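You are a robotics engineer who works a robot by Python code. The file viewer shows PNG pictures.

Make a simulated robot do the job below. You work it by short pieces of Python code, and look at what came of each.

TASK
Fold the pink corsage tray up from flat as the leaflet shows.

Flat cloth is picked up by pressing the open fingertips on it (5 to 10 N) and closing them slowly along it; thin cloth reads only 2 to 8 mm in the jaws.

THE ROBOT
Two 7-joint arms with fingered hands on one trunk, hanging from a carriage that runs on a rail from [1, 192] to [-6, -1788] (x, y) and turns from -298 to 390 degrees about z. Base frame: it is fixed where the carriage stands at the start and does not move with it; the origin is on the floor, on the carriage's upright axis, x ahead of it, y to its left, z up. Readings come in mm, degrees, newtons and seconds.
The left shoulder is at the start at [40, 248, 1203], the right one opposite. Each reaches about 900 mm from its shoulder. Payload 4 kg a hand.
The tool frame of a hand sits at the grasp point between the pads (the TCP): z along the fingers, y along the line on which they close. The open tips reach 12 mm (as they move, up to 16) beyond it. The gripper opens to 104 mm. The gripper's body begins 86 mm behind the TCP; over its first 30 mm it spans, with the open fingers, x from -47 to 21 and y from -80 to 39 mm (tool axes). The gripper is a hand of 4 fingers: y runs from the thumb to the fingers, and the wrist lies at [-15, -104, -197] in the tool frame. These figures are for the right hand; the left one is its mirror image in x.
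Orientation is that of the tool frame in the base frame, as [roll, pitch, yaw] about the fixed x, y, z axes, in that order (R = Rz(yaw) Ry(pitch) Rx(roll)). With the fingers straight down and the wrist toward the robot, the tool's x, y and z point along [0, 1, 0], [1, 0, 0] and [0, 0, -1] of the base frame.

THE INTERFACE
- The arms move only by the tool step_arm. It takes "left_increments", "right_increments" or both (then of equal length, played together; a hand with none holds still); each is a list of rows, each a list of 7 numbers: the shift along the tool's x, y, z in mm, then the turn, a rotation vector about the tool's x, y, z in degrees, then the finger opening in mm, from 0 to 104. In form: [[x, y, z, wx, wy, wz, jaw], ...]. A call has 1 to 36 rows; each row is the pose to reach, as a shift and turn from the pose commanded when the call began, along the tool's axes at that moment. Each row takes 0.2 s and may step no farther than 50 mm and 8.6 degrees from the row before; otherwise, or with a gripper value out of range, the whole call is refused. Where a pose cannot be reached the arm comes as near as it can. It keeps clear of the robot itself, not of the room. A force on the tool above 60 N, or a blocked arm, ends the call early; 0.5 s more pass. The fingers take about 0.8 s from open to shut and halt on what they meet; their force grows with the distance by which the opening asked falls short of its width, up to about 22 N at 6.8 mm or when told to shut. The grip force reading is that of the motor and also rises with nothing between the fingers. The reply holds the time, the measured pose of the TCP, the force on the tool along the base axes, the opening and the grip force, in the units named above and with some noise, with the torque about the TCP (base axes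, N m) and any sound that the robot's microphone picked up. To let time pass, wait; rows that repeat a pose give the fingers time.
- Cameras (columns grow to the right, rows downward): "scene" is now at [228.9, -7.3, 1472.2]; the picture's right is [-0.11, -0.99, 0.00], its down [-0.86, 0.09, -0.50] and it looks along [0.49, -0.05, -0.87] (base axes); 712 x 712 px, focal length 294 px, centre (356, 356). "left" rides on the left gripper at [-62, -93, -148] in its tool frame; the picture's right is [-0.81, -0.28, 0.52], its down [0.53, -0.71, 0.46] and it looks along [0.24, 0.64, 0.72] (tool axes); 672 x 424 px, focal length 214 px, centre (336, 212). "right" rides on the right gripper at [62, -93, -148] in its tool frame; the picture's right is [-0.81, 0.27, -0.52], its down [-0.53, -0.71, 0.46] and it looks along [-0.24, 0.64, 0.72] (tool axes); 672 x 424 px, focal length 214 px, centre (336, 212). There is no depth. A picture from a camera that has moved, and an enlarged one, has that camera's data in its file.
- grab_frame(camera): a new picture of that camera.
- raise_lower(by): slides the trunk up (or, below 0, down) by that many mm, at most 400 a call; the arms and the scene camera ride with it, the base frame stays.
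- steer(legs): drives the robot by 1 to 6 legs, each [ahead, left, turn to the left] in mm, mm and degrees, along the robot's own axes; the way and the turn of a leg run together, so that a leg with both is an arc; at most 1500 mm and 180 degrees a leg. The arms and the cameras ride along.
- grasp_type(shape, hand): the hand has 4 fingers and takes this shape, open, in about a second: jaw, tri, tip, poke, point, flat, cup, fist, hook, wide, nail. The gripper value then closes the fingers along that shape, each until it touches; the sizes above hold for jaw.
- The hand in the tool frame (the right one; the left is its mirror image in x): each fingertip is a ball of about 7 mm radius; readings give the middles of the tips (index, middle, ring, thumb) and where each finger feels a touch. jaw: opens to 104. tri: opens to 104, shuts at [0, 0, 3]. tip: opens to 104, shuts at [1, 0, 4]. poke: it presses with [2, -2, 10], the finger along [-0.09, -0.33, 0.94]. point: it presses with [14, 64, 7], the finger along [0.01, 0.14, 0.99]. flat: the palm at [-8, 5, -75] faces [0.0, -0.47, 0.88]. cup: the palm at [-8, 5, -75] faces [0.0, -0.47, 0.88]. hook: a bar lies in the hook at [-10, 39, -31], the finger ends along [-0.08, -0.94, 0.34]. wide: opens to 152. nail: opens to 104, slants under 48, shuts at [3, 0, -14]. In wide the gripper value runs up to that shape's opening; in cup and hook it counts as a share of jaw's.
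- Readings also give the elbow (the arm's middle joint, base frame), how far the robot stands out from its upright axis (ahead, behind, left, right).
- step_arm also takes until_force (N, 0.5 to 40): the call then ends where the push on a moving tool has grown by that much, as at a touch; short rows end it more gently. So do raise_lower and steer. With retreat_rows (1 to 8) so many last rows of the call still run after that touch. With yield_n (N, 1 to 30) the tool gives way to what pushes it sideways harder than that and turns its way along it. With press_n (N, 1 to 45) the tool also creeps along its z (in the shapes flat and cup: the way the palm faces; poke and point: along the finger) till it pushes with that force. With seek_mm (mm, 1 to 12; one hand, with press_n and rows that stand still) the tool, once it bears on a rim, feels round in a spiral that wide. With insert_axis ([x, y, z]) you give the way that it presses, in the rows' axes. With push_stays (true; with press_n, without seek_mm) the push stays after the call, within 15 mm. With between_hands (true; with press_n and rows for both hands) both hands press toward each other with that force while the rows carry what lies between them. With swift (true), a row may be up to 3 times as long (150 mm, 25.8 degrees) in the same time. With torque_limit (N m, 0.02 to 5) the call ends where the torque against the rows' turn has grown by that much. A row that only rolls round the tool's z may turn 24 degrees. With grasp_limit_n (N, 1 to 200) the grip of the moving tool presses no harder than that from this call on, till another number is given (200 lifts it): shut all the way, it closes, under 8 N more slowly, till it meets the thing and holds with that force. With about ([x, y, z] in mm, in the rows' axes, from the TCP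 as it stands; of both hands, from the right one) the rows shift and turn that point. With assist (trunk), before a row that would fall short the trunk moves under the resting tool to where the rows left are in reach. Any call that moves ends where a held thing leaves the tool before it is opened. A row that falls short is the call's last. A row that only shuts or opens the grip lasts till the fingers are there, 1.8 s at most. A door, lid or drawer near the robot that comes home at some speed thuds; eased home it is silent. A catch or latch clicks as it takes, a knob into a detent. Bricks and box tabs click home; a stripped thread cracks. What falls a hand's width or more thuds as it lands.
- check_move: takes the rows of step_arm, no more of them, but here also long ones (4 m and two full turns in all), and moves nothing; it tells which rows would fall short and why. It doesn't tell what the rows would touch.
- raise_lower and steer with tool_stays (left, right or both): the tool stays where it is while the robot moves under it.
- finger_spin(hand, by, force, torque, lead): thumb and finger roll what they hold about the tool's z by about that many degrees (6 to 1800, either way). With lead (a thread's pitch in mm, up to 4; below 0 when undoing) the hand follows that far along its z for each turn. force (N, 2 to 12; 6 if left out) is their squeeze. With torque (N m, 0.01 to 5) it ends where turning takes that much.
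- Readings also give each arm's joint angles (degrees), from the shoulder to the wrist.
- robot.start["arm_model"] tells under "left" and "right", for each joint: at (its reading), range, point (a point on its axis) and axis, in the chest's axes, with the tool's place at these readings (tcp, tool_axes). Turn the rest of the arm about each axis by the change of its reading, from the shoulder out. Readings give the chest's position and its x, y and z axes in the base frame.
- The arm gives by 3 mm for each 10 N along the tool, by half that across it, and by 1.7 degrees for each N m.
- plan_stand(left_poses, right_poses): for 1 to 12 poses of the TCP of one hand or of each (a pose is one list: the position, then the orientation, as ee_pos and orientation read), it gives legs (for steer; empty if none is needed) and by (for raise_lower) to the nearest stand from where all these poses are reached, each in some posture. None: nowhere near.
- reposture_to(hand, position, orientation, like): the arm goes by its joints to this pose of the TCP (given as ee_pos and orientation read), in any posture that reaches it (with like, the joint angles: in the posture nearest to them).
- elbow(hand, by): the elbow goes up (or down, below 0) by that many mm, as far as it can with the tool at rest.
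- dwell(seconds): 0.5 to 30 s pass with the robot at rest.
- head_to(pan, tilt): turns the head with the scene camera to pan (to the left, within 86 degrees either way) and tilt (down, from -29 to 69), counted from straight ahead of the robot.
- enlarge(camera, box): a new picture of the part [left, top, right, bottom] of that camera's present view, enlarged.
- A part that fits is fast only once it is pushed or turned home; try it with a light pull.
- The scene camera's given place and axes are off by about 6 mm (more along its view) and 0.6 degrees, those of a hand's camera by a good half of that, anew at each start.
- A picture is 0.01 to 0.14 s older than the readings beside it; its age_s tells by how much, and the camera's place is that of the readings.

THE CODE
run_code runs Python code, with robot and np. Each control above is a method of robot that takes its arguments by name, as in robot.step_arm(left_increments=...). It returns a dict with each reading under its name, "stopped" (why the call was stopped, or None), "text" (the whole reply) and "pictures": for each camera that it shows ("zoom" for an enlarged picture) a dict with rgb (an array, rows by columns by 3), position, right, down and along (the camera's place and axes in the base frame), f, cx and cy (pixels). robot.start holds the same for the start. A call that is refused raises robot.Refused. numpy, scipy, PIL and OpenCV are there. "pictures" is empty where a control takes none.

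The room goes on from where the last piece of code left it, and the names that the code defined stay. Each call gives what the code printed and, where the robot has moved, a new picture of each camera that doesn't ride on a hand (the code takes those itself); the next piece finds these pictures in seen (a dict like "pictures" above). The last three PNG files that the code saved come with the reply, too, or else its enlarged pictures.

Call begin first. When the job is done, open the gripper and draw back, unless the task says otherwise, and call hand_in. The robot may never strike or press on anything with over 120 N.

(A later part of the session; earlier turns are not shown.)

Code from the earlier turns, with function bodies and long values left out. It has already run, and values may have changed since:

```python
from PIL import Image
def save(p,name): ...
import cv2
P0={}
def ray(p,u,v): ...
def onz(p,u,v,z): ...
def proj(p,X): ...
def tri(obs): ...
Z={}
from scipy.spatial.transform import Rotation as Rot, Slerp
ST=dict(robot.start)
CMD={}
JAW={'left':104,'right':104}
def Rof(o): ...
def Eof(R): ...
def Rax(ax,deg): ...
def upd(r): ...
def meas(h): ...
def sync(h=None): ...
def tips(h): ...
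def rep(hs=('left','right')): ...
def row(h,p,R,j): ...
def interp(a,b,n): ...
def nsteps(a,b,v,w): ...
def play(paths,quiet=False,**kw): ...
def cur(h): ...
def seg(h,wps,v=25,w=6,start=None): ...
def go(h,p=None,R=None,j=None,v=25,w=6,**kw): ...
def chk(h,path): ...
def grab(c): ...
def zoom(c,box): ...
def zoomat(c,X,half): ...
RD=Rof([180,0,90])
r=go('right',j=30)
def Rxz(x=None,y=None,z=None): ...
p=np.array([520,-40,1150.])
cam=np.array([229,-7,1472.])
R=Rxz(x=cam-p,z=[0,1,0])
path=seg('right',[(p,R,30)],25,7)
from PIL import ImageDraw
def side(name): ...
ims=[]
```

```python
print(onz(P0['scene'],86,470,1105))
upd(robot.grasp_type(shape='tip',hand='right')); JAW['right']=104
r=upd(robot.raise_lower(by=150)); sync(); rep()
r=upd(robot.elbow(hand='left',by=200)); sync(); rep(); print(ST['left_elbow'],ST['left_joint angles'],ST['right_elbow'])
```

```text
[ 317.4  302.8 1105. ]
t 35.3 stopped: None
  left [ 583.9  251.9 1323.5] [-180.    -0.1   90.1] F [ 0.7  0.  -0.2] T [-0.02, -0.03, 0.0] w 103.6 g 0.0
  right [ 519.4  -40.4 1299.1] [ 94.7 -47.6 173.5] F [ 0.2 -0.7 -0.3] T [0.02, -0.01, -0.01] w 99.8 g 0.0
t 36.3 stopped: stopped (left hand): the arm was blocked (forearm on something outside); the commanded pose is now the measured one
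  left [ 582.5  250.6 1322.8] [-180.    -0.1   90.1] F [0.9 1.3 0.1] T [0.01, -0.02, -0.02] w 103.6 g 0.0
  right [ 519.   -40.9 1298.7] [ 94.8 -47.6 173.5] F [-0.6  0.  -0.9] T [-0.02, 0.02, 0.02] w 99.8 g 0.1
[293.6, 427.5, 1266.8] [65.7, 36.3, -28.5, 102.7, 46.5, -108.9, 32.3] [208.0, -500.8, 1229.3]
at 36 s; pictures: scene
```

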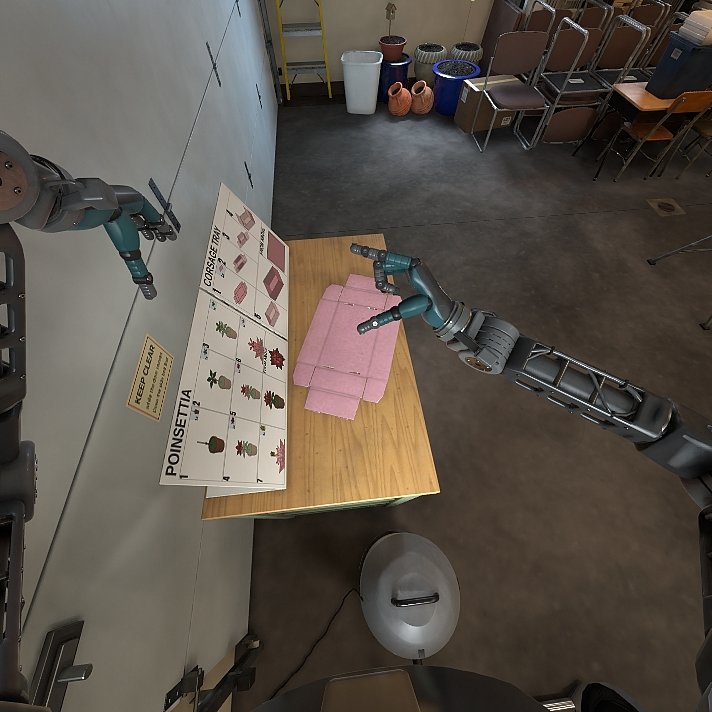

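```python
r=upd(robot.steer(legs=[[0,-220,0]])); sync(); rep(); print(r['text'])
```

```text
t 38.3 stopped: None
  left [ 583.5   30.4 1324.7] [-180.    -0.1   90.1] F [-0.7  0.  -0.3] T [0.02, -0.04, 0.02] w 103.6 g 0.0
  right [ 517.9 -261.5 1298.8] [ 94.7 -47.6 173.6] F [ 0.3 -1.4  0.1] T [0.0, 0.0, 0.0] w 99.8 g 0.1
time_s: 38.3
left_ee_pos: [583.5, 30.4, 1324.7]
left_orientation: [-180.0, -0.1, 90.1]
left_wrist_force: [-0.7, 0.0, -0.3]
left_ft_torque: [0.02, -0.04, 0.02]
left_gripper_width: 103.6
left_grip_force: 0.0
left_shape: jaw
left_fingertips: [[-5.6, 58.5, 2.3], [10.9, 59.1, 3.8], [28.3, 60.0, 0.2], [-0.6, -58.8, 1.7]]
left_joint angles: [65.8, 36.3, -28.5, 102.5, 46.4, -108.9, 32.2]
left_elbow: [297.0, 207.4, 1266.9]
right_ee_pos: [517.9, -261.5, 1298.8]
right_orientation: [94.7, -47.6, 173.6]
right_wrist_force: [0.3, -1.4, 0.1]
right_ft_torque: [0.0, 0.0, 0.0]
right_gripper_width: 99.8
right_grip_force: 0.1
right_shape: tip
right_fingertips: [[-0.3, 56.9, 3.5], [-9.3, -3.5, -46.4], [-25.2, -6.6, -55.6], [0.3, -58.7, 2.3]]
right_joint angles: [49.6, 55.5, -62.9, 113.9, 51.0, 20.1, 69.7]
right_elbow: [204.9, -720.5, 1228.6]
the left forearm leant on something, up to 5 N
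trunk travel left (down, up): [-474.0, 289.0]
robot x, y, heading: [-1.1, -222.0, 0.0]
stands out: [660.0, 94.0, 510.0, 578.0]
chest position: [-0.4, -222.0, 1352.1]
chest axes: [[1.0, 0.0, 0.0], [0.0, 1.0, -0.0001], [0.0, 0.0001, 1.0]]
head pan, tilt: [-6.0, 60.3]
stops so far: 1
at 38 s; pictures: scene
```

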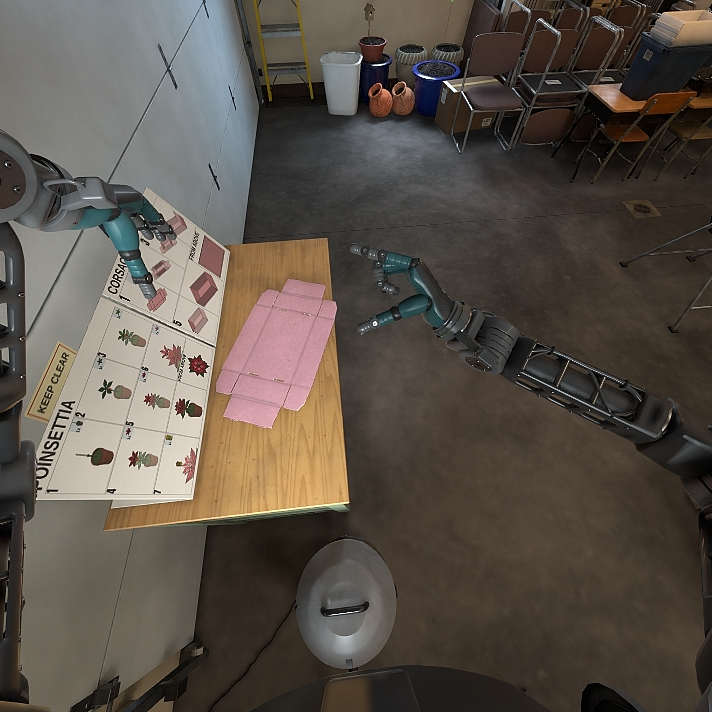

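```python
AM=robot.start['arm_model']
def fk(h,q=None):
    m=AM[h]; q=np.array(ST[h+'_joint angles'] if q is None else q); T=np.eye(4); P=[]
    for i in range(7):
        pt=np.array(m['point'][i]); P.append(T[:3,:3]@pt+T[:3,3])
        R=Rax(m['axis'][i],q[i]-m['at'][i]); A=np.eye(4);A[:3,:3]=R;A[:3,3]=pt-R@pt; T=T@A
    P.append(T[:3,:3]@np.array(m['tcp'])+T[:3,3])
    C=np.array(ST['chest axes']).T
    return np.array(P)@C.T+np.array(ST['chest position'])
def leafdist(X):
    # leaflet face: from (y151,z855) to (y303,z1105), x 315..1185
    X=np.atleast_2d(X); a=np.array([151,855.]);b=np.array([303,1105.])
    t=np.clip((X[:,1:]-a)@(b-a)/((b-a)@(b-a)),0,1); d=np.linalg.norm(X[:,1:]-(a+t[:,None]*(b-a)),axis=1)
    dx=np.maximum(0,315-X[:,0]); return np.hypot(d,dx)
def armclear(h='left'):
    P=fk(h); X=np.vstack([np.linspace(P[1],P[3],10),np.linspace(P[3],P[5],10),np.linspace(P[5],P[6],3)])
    print('  ',h,'elbow',P[3].round(),'wrist',P[5].round(),'leaflet dist',leafdist(X).min().round(),'q',ST[h+'_joint angles'])
RDz=lambda deg:Rax([0,0,1],deg)@RD
path=seg('right',[([520,-400,1200],RDz(30),104)],25,7); print(chk('right',path))
play({'right':path})
upd(robot.grasp_type(shape='tip',hand='left'))
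upd(robot.raise_lower(by=-60)); sync()
path=seg('left',[([560,-40,1000],RDz(-20),104)],20,7); print(chk('left',path))
play({'left':path[:6]}); armclear()
play({'left':path[6:]}); armclear()
```

```text
right hand would fall short: row 9, 10, 11, 12, 13 (row 9: joint 3, 7 at its end (1 is at the shoulder); short by 7.0 mm and 4.0 degrees; another posture of the arm reaches the last pose; with assist the robot looks for a place from which the rows are in reach)
right fingertips at the last pose, as now bent (base frame): [[570.0, -372.0, 1197.0], [523.0, -409.0, 1247.0], [527.0, -425.0, 1255.0], [470.0, -429.0, 1198.0]]
!! off right 59.2
t 41.1 stopped: None
  right [ 521.6 -352.3 1235. ] [159.9 -23.3 127.6] F [-0.8  0.3  0.1] T [-0.01, 0.0, 0.04] w 99.9 g 0.0
  > right hand out of reach, approached as far as the arm can: row 9 (row 9: joint 3, 7 at its end (1 is at the shoulder); short by 6.0 mm and 4.0 degrees)
every row is in reach
left fingertips at the last pose, as now bent (base frame): [[613.0, -60.0, 997.0], [559.0, -31.0, 1046.0], [561.0, -14.0, 1054.0], [502.0, -20.0, 997.0]]
t 45.0 stopped: None
  left [ 572.2   -1.8 1150.4] [179.9   0.1  81.5] F [ 0.1 -0.1  0.5] T [-0.04, 0.01, 0.0] w 103.9 g 0.1
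   left elbow [ 254.  230. 1154.] wrist [ 471.   30. 1348.] leaflet dist 107.0 q [51.5, 41.5, -32.4, 110.7, 47.2, -94.6, 31.6]
t 47.2 stopped: None
  left [558.3 -40.3 997.6] [179.8   0.1  70. ] F [-0.2  0.3 -0.9] T [0.04, -0.04, 0.01] w 103.9 g 0.0
   left elbow [ 207.  232. 1101.] wrist [ 465.   10. 1194.] leaflet dist 116.0 q [36.1, 42.6, -39.2, 110.4, 41.5, -74.1, 24.7]
at 47 s; pictures: scene
```

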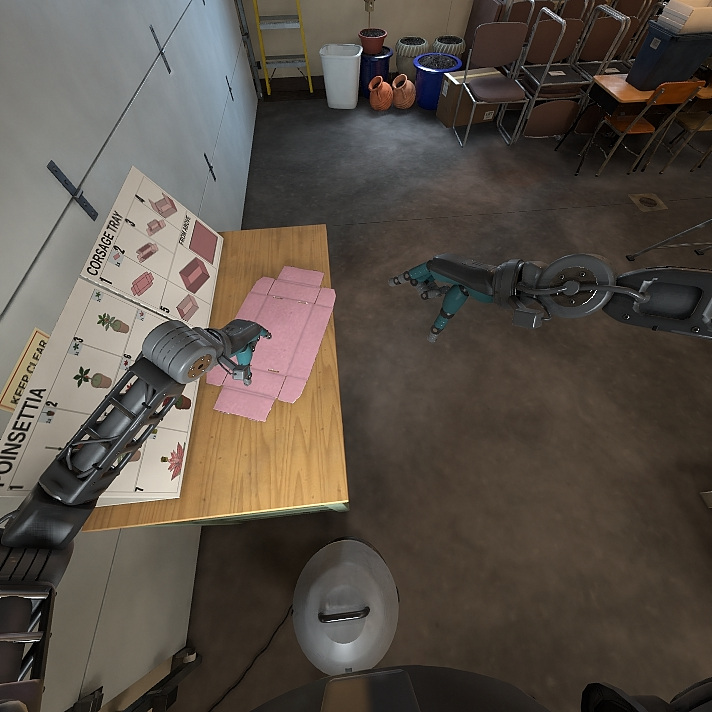

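```python
print(ST['right_joint angles'])
r=upd(robot.reposture_to(hand='right',position=[520,-400,1120],orientation=list(Eof(RDz(20))),like=[50,45,-40,110,45,-85,28])); sync('right'); rep(['right']); print(ST['right_joint angles'],ST['right_elbow'])
upd(robot.grasp_type(shape='poke',hand='left'))
go('left',[440,-110,900],RDz(-20)); armclear()
r=go('left',[440,-110,845],v=4,until_force=2); print(tips('left'))
print(r['text'])
```

```text
[140.4, 55.6, -146.7, 118.7, -39.5, 9.7, 172.6]
t 51.2 stopped: None
  right [ 520.3 -399.3 1120. ] [179.9   0.  109.8] F [-0.3  0.4 -0.3] T [0.0, -0.04, 0.0] w 99.9 g 0.1
[47.4, 45.8, -36.5, 120.6, 52.0, -89.0, 31.1] [234.2, -687.3, 1149.0]
t 54.7 stopped: None
  left [ 438.  -112.1  900.5] [179.8   0.   70.1] F [-0.1 -0.7  0.7] T [0.0, -0.02, 0.0] w 0.0 g 0.0
   left elbow [ 142.  224. 1054.] wrist [ 345.  -61. 1096.] leaflet dist 162.0 q [18.8, 41.6, -48.2, 123.8, 19.1, -71.1, 39.7]
t 57.5 stopped: stopped in row 12 (left hand): the force on the tool changed by as much as was asked; the commanded pose now lies on the row's line, as far along as the tool got
  left [ 438.6 -110.   860.8] [179.8   0.   70.1] F [0.1 0.2 1.6] T [-0.02, -0.05, 0.01] w 0.0 g 0.1
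  > left_touch: [[-4.5, 3.1, 11.2], -, -, -]
[[ 437.6 -113.1  858.1]
 [ 438.3 -100.3  908.2]
 [ 441.7  -84.6  915.5]
 [ 434.  -114.5  901.9]]
time_s: 57.5
left_ee_pos: [438.6, -110.0, 860.8]
left_orientation: [179.8, 0.0, 70.1]
left_wrist_force: [0.1, 0.2, 1.6]
left_ft_torque: [-0.02, -0.05, 0.01]
left_gripper_width: 0.0
left_grip_force: 0.1
left_shape: poke
left_fingertips: [[-3.3, 0.1, 2.7], [9.0, -3.4, -47.4], [24.9, -5.5, -54.7], [-5.8, -2.6, -41.1]]
left_touch: [[-4.5, 3.1, 11.2], -, -, -]
left_joint angles: [16.3, 40.7, -49.6, 119.3, 15.8, -65.8, 39.6]
left_elbow: [129.0, 223.5, 1049.2]
right_ee_pos: [520.3, -399.7, 1119.8]
right_orientation: [179.9, 0.1, 109.7]
right_wrist_force: [-1.1, 0.4, 0.0]
right_ft_torque: [-0.02, -0.02, 0.0]
right_gripper_width: 99.9
right_grip_force: 0.1
right_shape: tip
right_fingertips: [[-0.3, 56.9, 3.5], [-9.3, -3.5, -46.4], [-25.2, -6.6, -55.6], [0.3, -58.7, 2.3]]
right_joint angles: [47.5, 45.9, -36.5, 120.6, 52.0, -89.0, 31.1]
right_elbow: [231.7, -692.3, 1149.4]
left joints allow a turn about the tool's z of: [220.0, -90.0]
trunk travel left (down, up): [-414.0, 349.0]
robot x, y, heading: [-2.9, -224.7, 0.2]
stands out: [586.0, 94.0, 522.0, 550.0]
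chest position: [-0.6, -222.0, 1291.8]
chest axes: [[1.0, 0.0001, 0.0002], [-0.0001, 1.0, 0.0001], [-0.0002, -0.0001, 1.0]]
head pan, tilt: [-6.0, 60.3]
stops so far: 1
stopped in row 12 (left hand): the force on the tool changed by as much as was asked; the commanded pose now lies on the row's line, as far along as the tool got
at 58 s; pictures: scene
```

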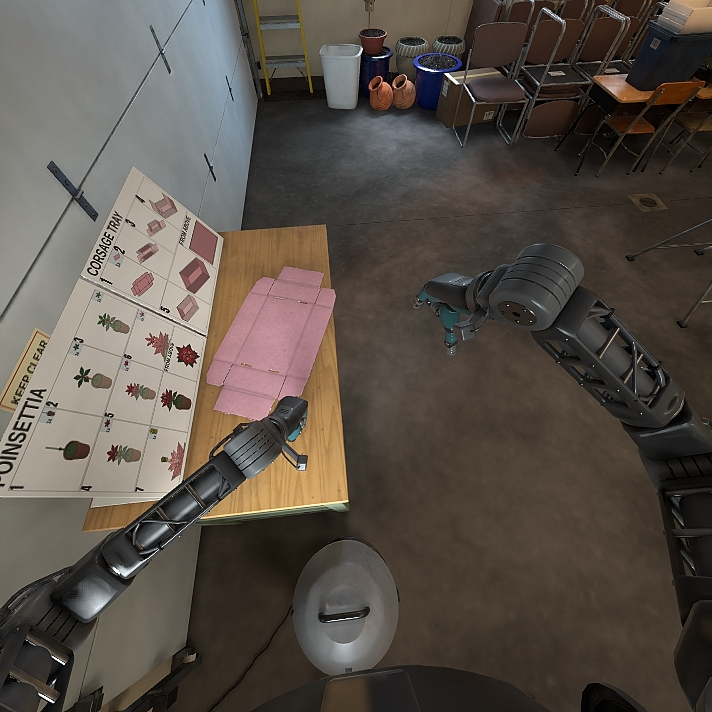

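```python
ZT=850.0
go('left',[440,-110,920],quiet=True)
upd(robot.grasp_type(shape='tip',hand='left')); JAW['left']=104
go('left',[692,-34,900],RDz(-19.6),104); armclear()
r=go('left',[692,-34,852],v=4,until_force=3); print(tips('left')); armclear()
save(grab('left'),'a.png')
```

```text
t 62.4 stopped: None
  left [691.6 -35.7 897.7] [180.    0.3  69.9] F [-0.4  0.8  0.2] T [-0.02, 0.01, 0.0] w 100.0 g 0.1
   left elbow [ 272.  146. 1098.] wrist [ 600.   15. 1096.] leaflet dist 137.0 q [46.1, 25.4, -44.3, 68.3, 42.1, -56.3, 6.3]
t 65.1 stopped: stopped in row 11 (left hand): the force on the tool changed by as much as was asked; the commanded pose now lies on the row's line, as far along as the tool got
  left [692.9 -34.4 863.8] [179.9   0.2  70. ] F [-0.2 -0.5  0.1] T [0.0, 0.05, 0.0] w 104.1 g 0.2
  > left_touch: [-, -, -, [-0.1, -60.1, 9.7]]
[[750.4 -55.6 862. ]
 [692.8 -24.6 911.2]
 [696.2  -8.9 918.4]
 [636.9 -13.9 861.6]]
   left elbow [ 269.  136. 1089.] wrist [ 600.   16. 1058.] leaflet dist 142.0 q [44.5, 23.6, -44.7, 63.6, 41.4, -51.6, 4.5]
at 65 s; pictures: scene, a.png
```

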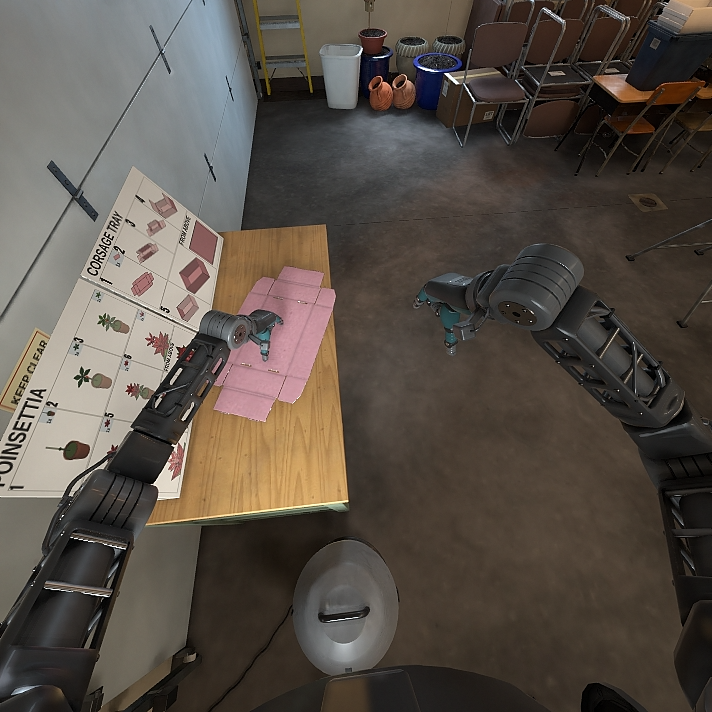

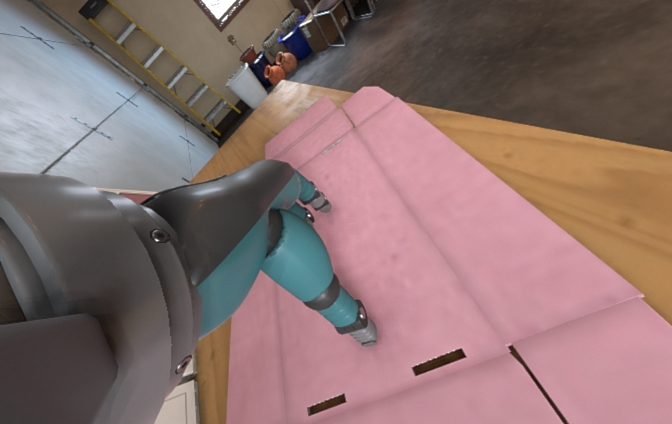

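```python
L=grab('left')
for k,uv in {'NR':(510,346),'FR':(356,127),'wRN':(643,297),'wRF':(399,98),'edge1':(672,150),'edge2':(420,106)}.items(): print(k,onz(L,*uv,853 if 'edge' not in k else 850))
p,R=CMD['left']
r=play({'left':[(p,R,104)]*6},press_n=6)
print(r['text'])
```

```text
NR [578.5 -68.  853. ]
FR [ 806.7 -154.3  853. ]
wRN [ 558. -123.  853.]
wRF [ 781.6 -206.8  853. ]
edge1 [ 582.8 -204.3  850. ]
edge2 [ 749.5 -203.8  850. ]
t 66.5 stopped: None
  left [694.  -34.5 862. ] [179.9   0.2  70. ] F [-0.2  1.5  5.1] T [0.03, 0.19, 0.03] w 94.4 g 0.2
  > left_touch: [[0.7, 58.6, 8.2], -, -, [0.0, -60.2, 6.5]]
time_s: 66.5
left_ee_pos: [694.0, -34.5, 862.0]
left_orientation: [179.9, 0.2, 70.0]
left_wrist_force: [-0.2, 1.5, 5.1]
left_mean force: [-0.14, 0.11, 4.49]
left_ft_torque: [0.03, 0.19, 0.03]
left_gripper_width: 94.4
left_grip_force: 0.2
left_shape: tip
left_fingertips: [[-0.1, 59.1, 1.7], [9.0, -3.4, -47.4], [24.9, -5.5, -54.7], [-0.6, -60.3, 1.3]]
left_touch: [[0.7, 58.6, 8.2], -, -, [0.0, -60.2, 6.5]]
left_joint angles: [44.6, 23.3, -44.7, 63.0, 41.5, -51.3, 4.3]
left_elbow: [272.5, 135.1, 1090.1]
right_ee_pos: [520.6, -399.6, 1119.9]
right_orientation: [179.9, 0.1, 109.7]
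right_wrist_force: [-0.1, 0.4, -0.4]
right_mean force: [0.02, 0.26, -0.02]
right_ft_torque: [0.0, 0.06, -0.01]
right_gripper_width: 99.9
right_grip_force: 0.1
right_shape: tip
right_fingertips: [[-0.3, 56.9, 3.5], [-9.3, -3.5, -46.4], [-25.2, -6.6, -55.6], [0.3, -58.7, 2.3]]
right_joint angles: [47.4, 45.9, -36.5, 120.6, 52.0, -89.0, 31.1]
right_elbow: [231.7, -692.3, 1149.4]
left joints allow a turn about the tool's z of: [50.0, -90.0]
trunk travel left (down, up): [-414.0, 349.0]
robot x, y, heading: [-2.9, -224.7, 0.2]
stands out: [760.0, 94.0, 438.0, 550.0]
chest position: [-0.3, -222.0, 1291.9]
chest axes: [[1.0, 0.0001, 0.0004], [-0.0001, 1.0, 0.0001], [-0.0004, -0.0001, 1.0]]
head pan, tilt: [-6.0, 60.3]
stops so far: 1
at 67 s; pictures: scene
```

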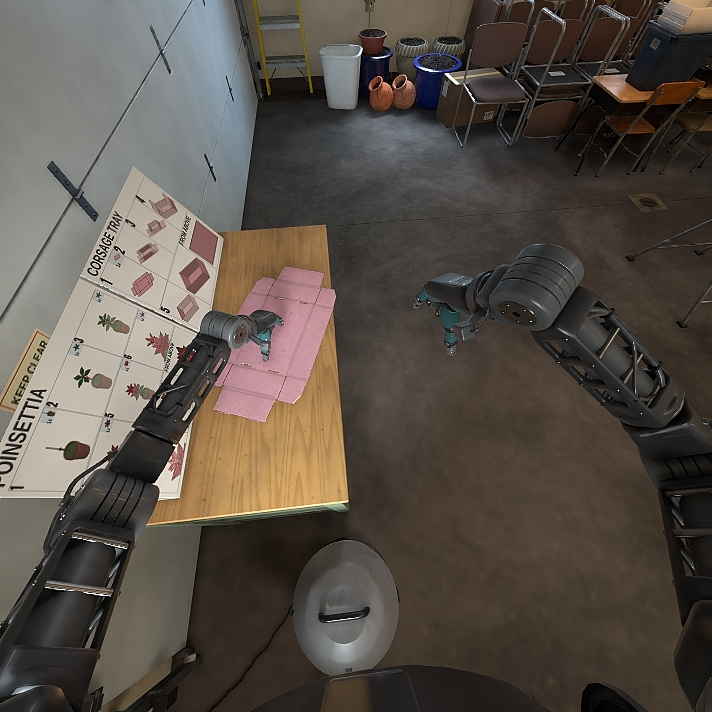

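```python
p,R=CMD['left']
path=seg('left',[([494,-112,p[2]],RDz(0.3),104)],9,2)
r=play({'left':path+[path[-1]]*2},press_n=6); armclear()
save(grab('left'),'a.png'); save(grab('right'),'b.png')
```

```text
t 74.5 stopped: None
  left [ 495.  -112.7  861.1] [179.4   0.1  90.7] F [1.3 1.2 6.8] T [-0.01, -0.3, 0.06] w 91.3 g 0.0
  > left_touch: [[-1.9, 56.8, 9.7], -, -, [-0.5, -60.3, 8.8]]
   left elbow [ 154.  158. 1016.] wrist [ 391. -100. 1058.] leaflet dist 170.0 q [18.1, 27.9, -45.7, 109.8, 3.9, -76.9, 51.3]
at 76 s; pictures: scene, a.png, b.png
```

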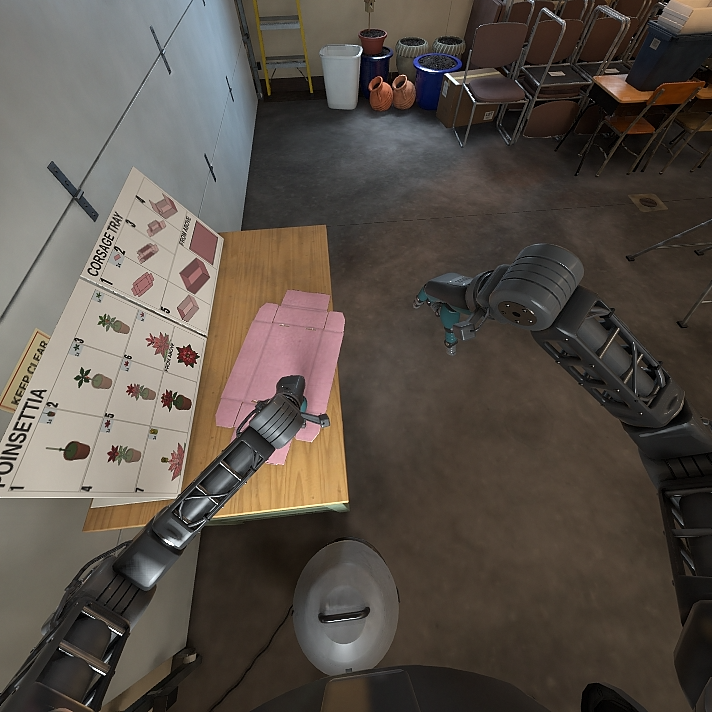

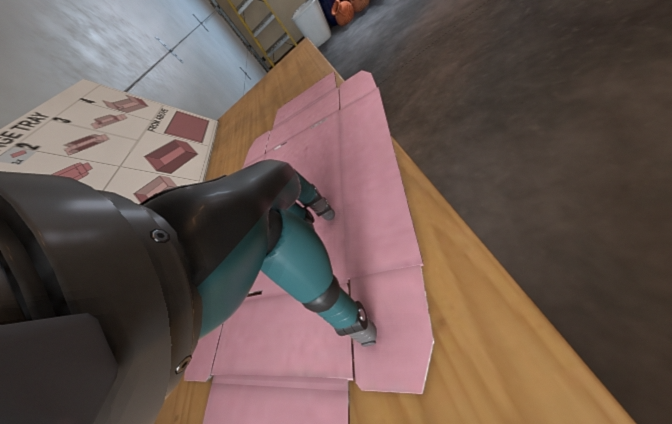

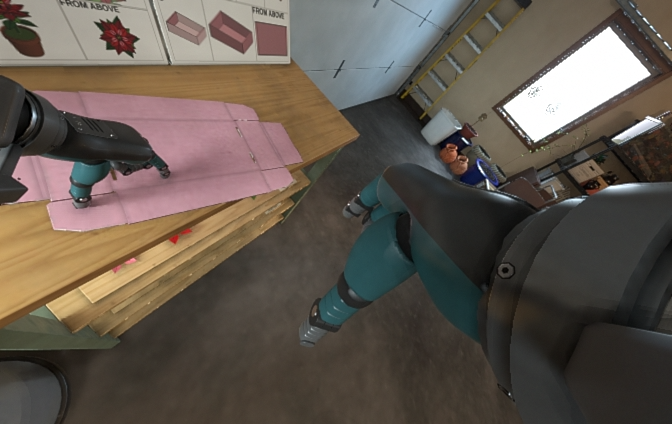

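```python
VIEWS=[]
def view(c,zoomed=None):
    p=grab(c) if zoomed is None else zoomat(c,*zoomed); p=dict(p); p['cam']=c; VIEWS.append(p); return p
go('left',[495,-112,900],quiet=True)
go('left',[500,60,1060],RDz(0),quiet=True); armclear(); view('left')
view('right')
go('left',[430,60,1000],RDz(25),quiet=True); armclear(); view('left')
go('left',[520,90,1120],RDz(-15)@Rax([1,0,0],-15),quiet=True); armclear(); view('left')
view('scene',([610,-70,853],95))
go('right',[560,-250,1050],RDz(10),quiet=True); view('right')
go('right',[470,-200,1030],RDz(-20),quiet=True); view('right')
go('right',[640,-280,1000],RDz(45),quiet=True); view('right')
go('right',[520,-400,1080],RDz(20))
view('scene',([610,-70,853],95))
def sheet(ims,name,cols=2):
    h=max(i.shape[0] for i in ims); w=max(i.shape[1] for i in ims); rows=-(-len(ims)//cols)
    S=np.zeros((rows*h,cols*w,3),np.uint8)
    for k,i in enumerate(ims): S[k//cols*h:k//cols*h+i.shape[0],k%cols*w:k%cols*w+i.shape[1]]=i
    Image.fromarray(S).save(name)
sheet([v['rgb'] for v in VIEWS if v['cam']!='scene'],'a.png'); save(VIEWS[-1],'b.png')
```

```text
!! off left 4.1
   left elbow [ 149.  268. 1102.] wrist [ 399.   74. 1256.] leaflet dist 138.0 q [22.1, 49.6, -17.0, 125.6, 39.4, -90.1, 36.7]
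   left elbow [  99.  263. 1075.] wrist [ 332.   28. 1197.] leaflet dist 175.0 q [7.9, 48.4, -19.8, 136.7, 18.4, -100.4, 63.7]
!! off left 4.4
   left elbow [ 104.  308. 1143.] wrist [ 381.  141. 1283.] leaflet dist 150.0 q [13.1, 60.8, -3.4, 126.0, 54.1, -67.0, 20.9]
t 94.6 stopped: None
  right [ 520.  -401.3 1079.5] [-179.8   -0.1  110.2] F [-0.2  0.1  0.1] T [0.0, 0.0, -0.02] w 99.9 g 0.0
at 95 s; pictures: scene, a.png, b.png
```

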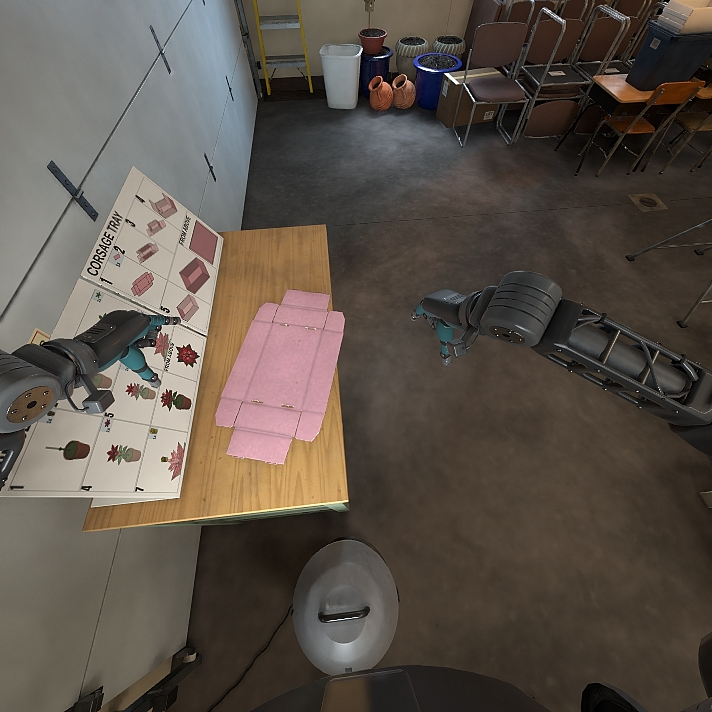

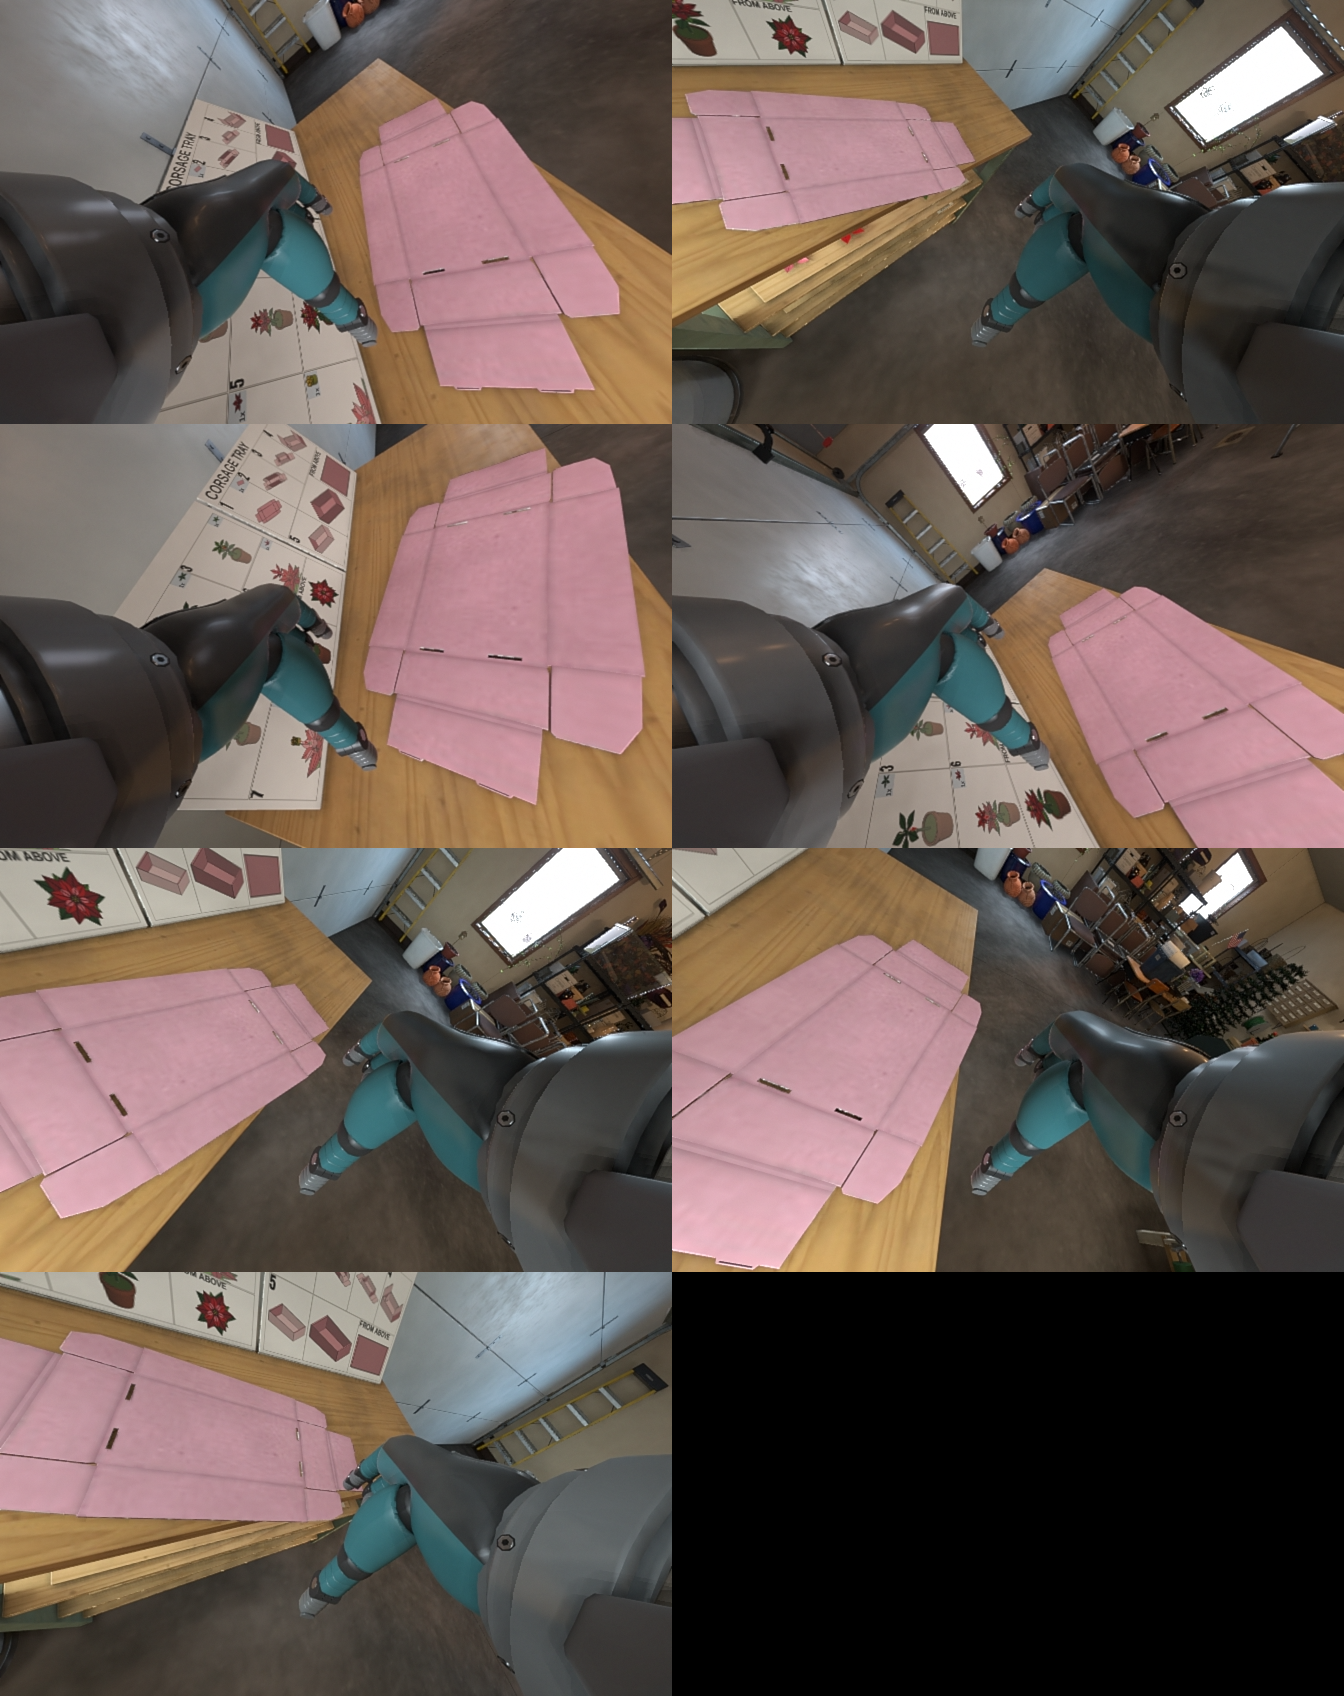

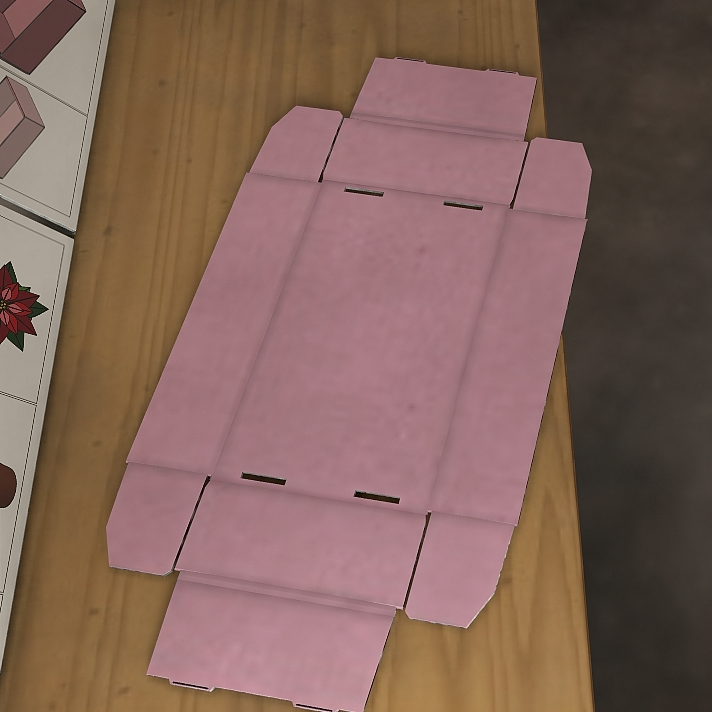

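```python
from scipy.optimize import least_squares
def pinkmask(rgb):
    f=cv2.GaussianBlur(rgb.astype('f4'),(0,0),0.7); R_,G,B=f[...,0],f[...,1],f[...,2]
    return ((R_-G>0.10*R_)&(B-G>0.0*R_)&(R_>90)).astype('u1')
def contour(rgb):
    m=cv2.morphologyEx(pinkmask(rgb),cv2.MORPH_CLOSE,np.ones((5,5),'u1'))
    cs,_=cv2.findContours(m,cv2.RETR_EXTERNAL,cv2.CHAIN_APPROX_NONE); c=max(cs,key=cv2.contourArea)[:,0].astype(float)
    H,Wd=m.shape; c=c[(c[:,0]>3)&(c[:,1]>3)&(c[:,0]<Wd-4)&(c[:,1]<H-4)]
    return c[::4]+0.5
Q0=np.array([(125,137),(125,134.5),(172.5,131.5),(195,119.5),(195,82),(191,78),(191,71.5),(256,69),(256,55.5),(259.5,53),(259.5,26.5),(256,24)])
def outline(Q): 
    h=np.vstack([Q,(Q*[1,-1])[::-1]]); return np.vstack([h,-h])
def corr(p,off):
    q=dict(p); C=np.array([p['right'],p['down'],p['along']]).T
    q['position']=p['position']+C@off[:3]; C2=C@Rot.from_rotvec(np.radians(off[3:])).as_matrix()
    q['right'],q['down'],q['along']=C2.T; return q
def projs(p,X):
    d=np.array(X,float)-p['position']; z=d@p['along']
    return np.stack([p['cx']+p['f']*(d@p['right'])/z,p['cy']+p['f']*(d@p['down'])/z],-1)
def polyd(P,poly):
    A=poly;B=np.roll(poly,-1,0);D=B-A
    t=np.clip(((P[:,None]-A)*D).sum(-1)/((D*D).sum(-1)+1e-9),0,1); E=P[:,None]-(A+t[...,None]*D)
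    d=np.linalg.norm(E,axis=-1); i=d.argmin(1); k=np.arange(len(P))
    return d[k,i]*np.sign(E[k,i,0]*D[i,1]-E[k,i,1]*D[i,0])
def toW(pose,UV,z):
    c,s=np.cos(np.radians(pose[2])),np.sin(np.radians(pose[2])); UV=np.atleast_2d(UV)
    return np.c_[pose[0]+c*UV[:,0]-s*UV[:,1],pose[1]+s*UV[:,0]+c*UV[:,1],np.zeros(len(UV))+z]
Vs=VIEWS+[dict(P0['scene'],cam='scene')][:0]
V0=[dict(Z['s'],cam='scene'),dict(P0['left'],cam='left'),dict(P0['right'],cam='right')]
CT=[contour(v['rgb']) for v in Vs+V0]
ci={'scene':0,'left':1,'right':2}
def res(x):
    out=[]; O=outline(Q0+x[24:].reshape(-1,2))
    for k,(v,c) in enumerate(zip(Vs+V0,CT)):
        pose=x[:3] if k<len(Vs) else x[3:6]
        p=corr(v,x[6+6*ci[v['cam']]:12+6*ci[v['cam']]])
        out.append(polyd(c,projs(p,toW(pose,O,853.3)))*(0.5 if v['cam']=='scene' else 1))
    out.append(x[6:24]/np.array([4,4,6,.4,.4,.4]+[2.5,2.5,3,.25,.25,.25]*2)*1.5); out.append(x[24:]/2)
    return np.concatenate(out)
x=np.r_[600,-65,-16,725,-43,-20,np.zeros(18+Q0.size)]
for fs in [6,1.5,0.7]: x=least_squares(res,x,loss='soft_l1' if fs>2 else 'cauchy',f_scale=fs,max_nfev=25).x
print(x[:6],np.round(x[6:24].reshape(3,6),2).tolist(),Q0+x[24:].reshape(-1,2),np.median(abs(res(x))))
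OFF={c:x[6+6*i:12+6*i] for c,i in ci.items()}; Q=Q0+x[24:].reshape(-1,2); POSE=x[:3].copy()
ims=[]
for v in Vs:
    im=v['rgb'].copy(); cv2.polylines(im,[(projs(corr(v,OFF[v['cam']]),toW(POSE,outline(Q),853.3))*8-4).astype('i4')],True,(0,255,0),1,cv2.LINE_AA,3); ims.append(im)
sheet([ims[0],ims[2],ims[5],ims[7]],'a.png'); Image.fromarray(ims[-1]).save('b.png')
```

```text
[620.  -67.8 -15.9 726.1 -37.3 -19.8] [[-5.75, -1.71, -8.94, -0.73, -0.2, 0.23], [-0.87, -4.81, -1.8, 0.12, -0.82, -0.38], [0.37, -5.56, -2.12, 0.26, -0.02, 0.24]] [[126.6 137.5]
 [124.3 135.7]
 [170.9 132.5]
 [195.  120.3]
 [194.7  83.5]
 [188.9  78.4]
 [191.3  72.6]
 [256.3  69.5]
 [256.4  55.3]
 [259.2  52.5]
 [259.   28.3]
 [256.5  24.5]] 0.25107866943936863
at 95 s; pictures: a.png, b.png
```

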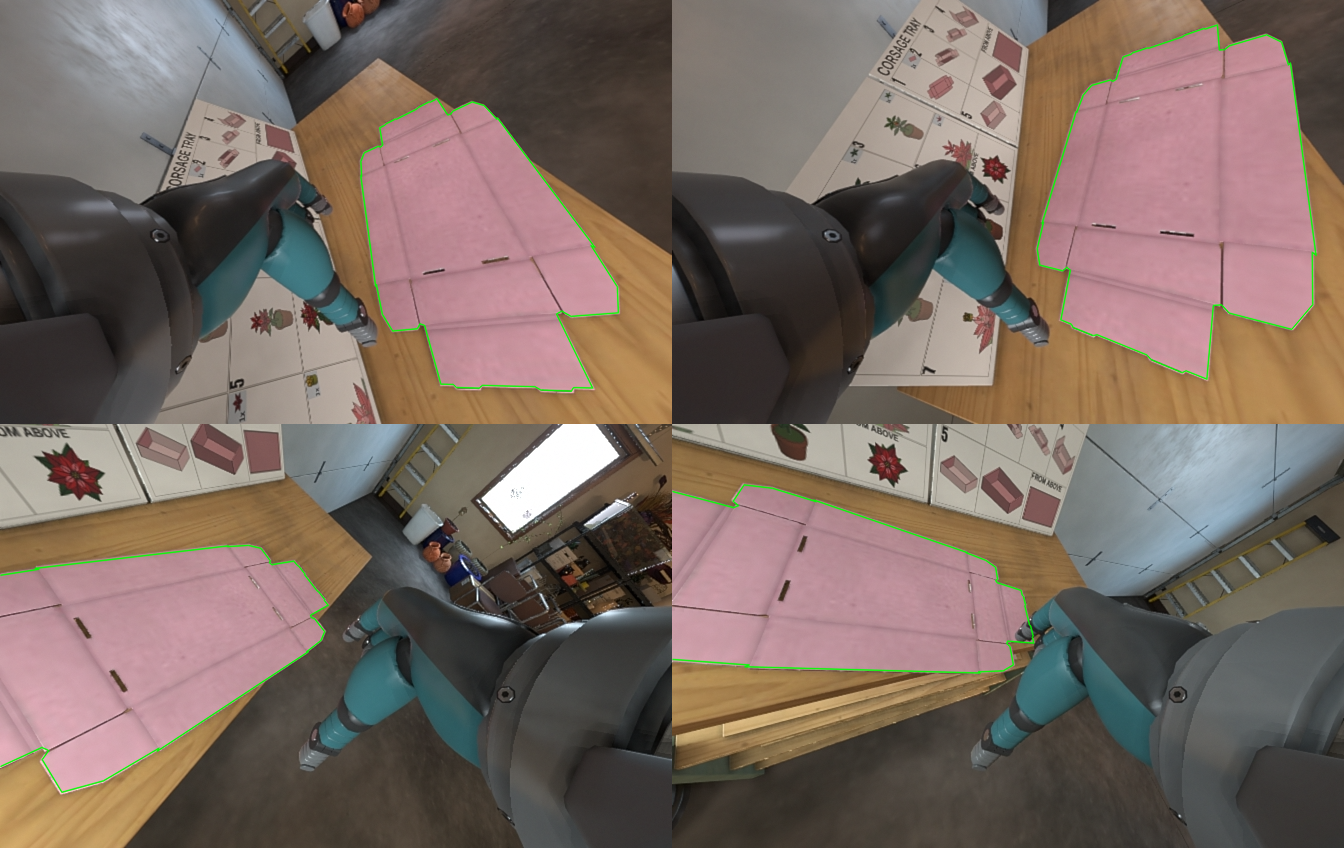

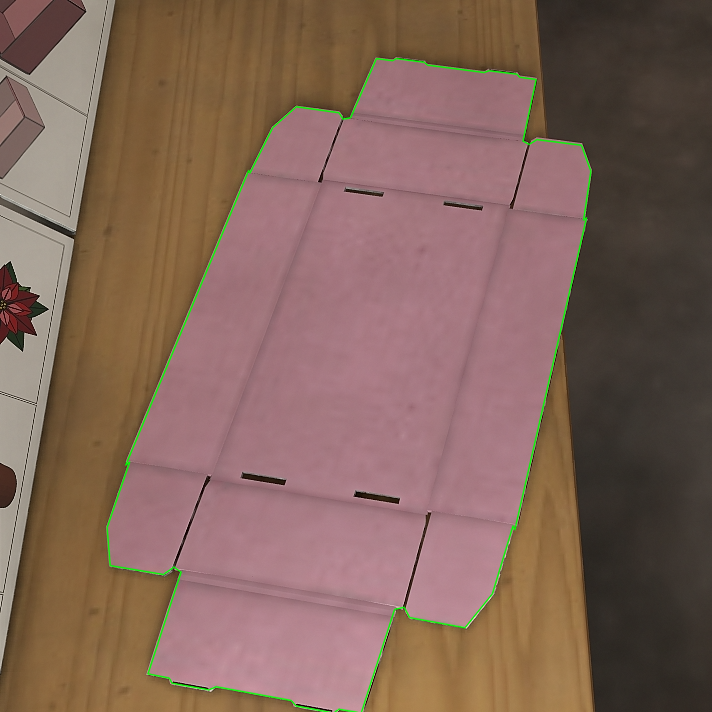

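```python
def grab(c): 
    p=corr(robot.grab_frame(camera=c)['pictures'][c],OFF[c]); p['cam']=c; return p
def zoom(c,box): 
    p=corr(robot.enlarge(camera=c,box=[int(b) for b in box])['pictures']['zoom'],OFF[c]); p['cam']=c; return p
def topview(p,z=853.3,xr=(240,920),yr=(-300,170),s=1.4):
    xs=np.arange(xr[1],xr[0],-1/s); ys=np.arange(yr[1],yr[0],-1/s)
    Y,X=np.meshgrid(ys,xs); uv=projs(p,np.stack([X,Y,X*0+z],-1))-0.5
    return cv2.remap(p['rgb'],uv[...,0].astype('f4'),uv[...,1].astype('f4'),cv2.INTER_LINEAR)
v=corr(VIEWS[-1],OFF['scene'])
def toB(X,pose=None):
    pose=POSE if pose is None else pose; X=np.atleast_2d(X); c,s=np.cos(np.radians(pose[2])),np.sin(np.radians(pose[2])); d=X[:,:2]-pose[:2]
    return np.c_[c*d[:,0]+s*d[:,1],-s*d[:,0]+c*d[:,1],X[:,2]-ZT].squeeze()
for k,uv in {'NL':(208,476),'NR':(429,513),'FL':(321,181),'FR':(513,208),'s0':(242,473),'s1':(285,486),'sp0':(290,590),'sp1':(289,598),'crL':(268,320),'crR':(474,350)}.items(): print(k,toB(onz(v,*uv,853.3)))
for uv in [(538,5),(594,708)]: print(onz(v,*uv,850))
s=grab('scene'); print([onz(s,*uv,850) for uv in [(348,502),(83,530),(180,498),(222,236)]])
upd(robot.grasp_type(shape='wide',hand='left')); JAW['left']=152
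c=toW(POSE,[0,0],900)[0]
go('left',c+[0,0,30],RDz(POSE[2]),152); armclear(); print(ST['left_fingertips'])
```

```text
NL [-124.8   78.6    3.3]
NR [-124.9  -77.9    3.3]
FL [126.1  77.3   3.3]
FR [126.2 -79.1   3.3]
s0 [-118.8   56.3    3.3]
s1 [-122.9   24.1    3.3]
sp0 [-190.6   -1.9    3.3]
sp1 [-195.7   -2.9    3.3]
crL [-1.3 77.8  3.3]
crR [ -0.1 -78.6   3.3]
[ 934.9 -211.7  850. ]
[ 342.5 -207.9  850. ]
[array([ 260.6, -206. ,  850. ]), array([267.7, 356.5, 850. ]), array([308.3, 163. , 850. ]), array([1171.2,  167.4,  850. ])]
!! off left 5.9
t 98.4 stopped: None
  left [620.3 -69.5 924.4] [-179.3   -0.2   74.1] F [-0.2  0.  -0.7] T [-0.03, -0.01, -0.01] w 151.2 g 0.0
   left elbow [ 229.  156. 1063.] wrist [ 524.  -29. 1122.] leaflet dist 134.0 q [35.3, 27.1, -38.7, 91.1, 29.6, -69.3, 20.4]
[[-5.6, 82.9, -13.8], [10.9, 83.2, -13.1], [26.6, 83.5, -16.9], [-0.4, -83.5, -14.2]]
at 98 s; pictures: scene
```

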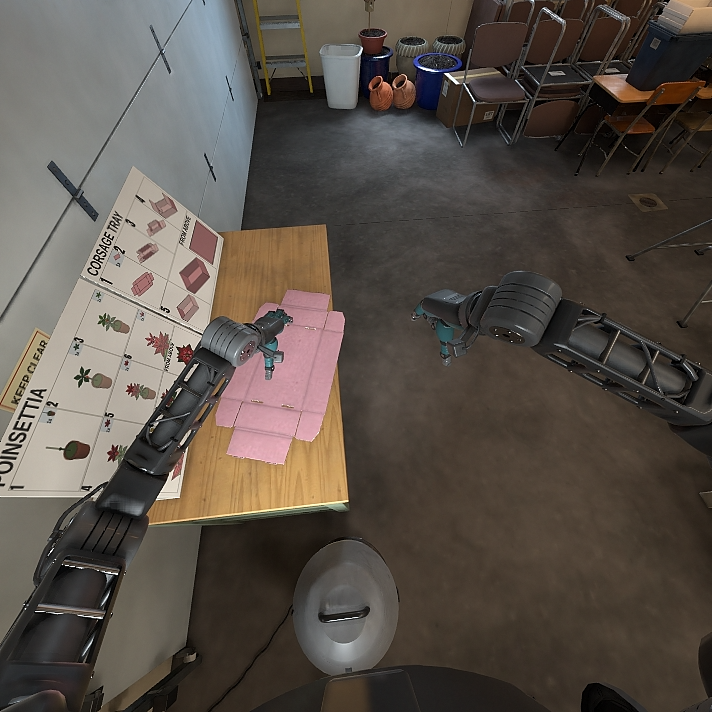

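```python
def go(h,p=None,R=None,j=None,v=25,w=6,settle=1,**kw):
    path=seg(h,[(p,R,j)],v,w)
    if 'until_force' in kw: settle=0
    return play({h:path+[path[-1]]*settle},**kw)
def fitpose(views,x0=None,Qm=None):
    O=outline(Q); CT=[contour(v['rgb']) for v in views]
    f=lambda x:np.concatenate([polyd(c,projs(v,toW(x,O,853.3)))/v['f']*300 for v,c in zip(views,CT)])
    x=np.array(POSE if x0 is None else x0,float)
    for fs in [8,2,0.5]: x=least_squares(f,x,loss='cauchy',f_scale=fs).x
    print('pose',x,'inl',np.mean(abs(f(x))<1).round(2)); return x
go('left',[c[0],c[1],865],quiet=True)
go('left',[c[0],c[1],835],v=3,until_force=3)
p,R=CMD['left']
play({'left':[(p,R,152)]*5},press_n=6)
p,R=CMD['left']
path=seg('left',[([575,-93,p[2]],RDz(-8),152)],5,1.2)
r=play({'left':path+[path[-1]]*2},press_n=6); armclear()
POSE=fitpose([grab('scene'),grab('right')],[580,-90,-9])
```

```text
!! off left 6.0
t 101.1 stopped: stopped in row 6 (left hand): the force on the tool changed by as much as was asked; the commanded pose now lies on the row's line, as far along as the tool got
  left [617.9 -67.6 847. ] [-179.4   -0.3   74.1] F [0.  0.1 0.6] T [-0.03, -0.03, -0.02] w 151.3 g 0.1
  > left_touch: [-, [6.6, 87.1, -5.5], -, -]
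t 102.6 stopped: None
  left [618.7 -69.  846. ] [179.8  -0.2  74.1] F [-2.4  1.5  6.4] T [-0.1, -0.47, 0.02] w 151.1 g 0.1
  > left_touch: [-, [8.8, 89.2, -7.1], -, -]
t 105.5 stopped: None
  left [579.  -92.2 846.9] [179.8   0.2  82.1] F [2.5 0.1 7.1] T [-0.03, -0.58, 0.09] w 151.3 g 0.0
  > left_touch: [-, [9.4, 88.6, -6.4], -, -]
   left elbow [ 187.  141. 1026.] wrist [ 476.  -62. 1043.] leaflet dist 152.0 q [24.5, 24.0, -40.2, 93.0, 14.4, -64.9, 33.1]
pose [620.7 -67.5 -16. ] inl 0.39
at 106 s; pictures: scene
```

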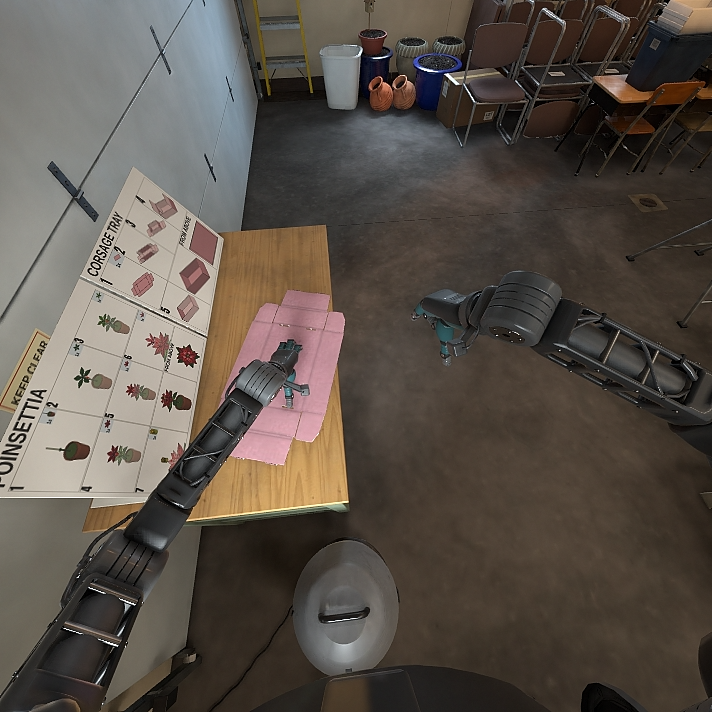

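```python
def leafdist(X):
    X=np.atleast_2d(X); a=np.array([163,850.]);b=np.array([312,1100.])
    t=np.clip((X[:,1:]-a)@(b-a)/((b-a)@(b-a)),0,1); d=np.linalg.norm(X[:,1:]-(a+t[:,None]*(b-a)),axis=1)
    dx=np.maximum(0,305-X[:,0]); return np.hypot(d,dx)
go('left',CMD['left'][0]+[0,0,30],quiet=True)
c=toW(POSE,[0,153],875)[0]
go('left',(c+CMD['left'][0])/2,RDz(POSE[2]+1.8),quiet=True); armclear()
go('left',c,quiet=True); armclear()
go('left',[c[0],c[1],835],v=3,until_force=2); armclear(); print(toB(tips('left')))
save(grab('left'),'a.png')
```

```text
!! off left 8.3
!! off left 6.8
   left elbow [ 203.  180. 1056.] wrist [ 524.   34. 1071.] leaflet dist 125.0 q [29.7, 31.2, -35.0, 86.8, 32.3, -61.5, 14.9]
!! off left 7.9
   left elbow [ 221.  191. 1078.] wrist [ 566.  118. 1068.] leaflet dist 106.0 q [35.0, 33.2, -32.1, 72.8, 42.7, -56.4, 0.9]
t 112.0 stopped: stopped in row 10 (left hand): the force on the tool changed by as much as was asked; the commanded pose now lies on the row's line, as far along as the tool got
  left [658.8  78.5 844.6] [-178.6   -0.1   75.5] F [0.3 0.6 0.6] T [-0.02, -0.03, 0.01] w 151.2 g 0.1
  > left_touch: [-, [8.0, 88.0, -6.6], -, -]
   left elbow [ 220.  185. 1073.] wrist [ 565.  119. 1045.] leaflet dist 105.0 q [34.2, 32.1, -32.4, 70.1, 42.4, -53.5, -0.3]
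[[ 79.8 147.4   6.4]
 [ 80.1 163.8   6.9]
 [ 79.6 179.6   9.5]
 [-86.7 148.3  10.8]]
at 112 s; pictures: scene, a.png
```

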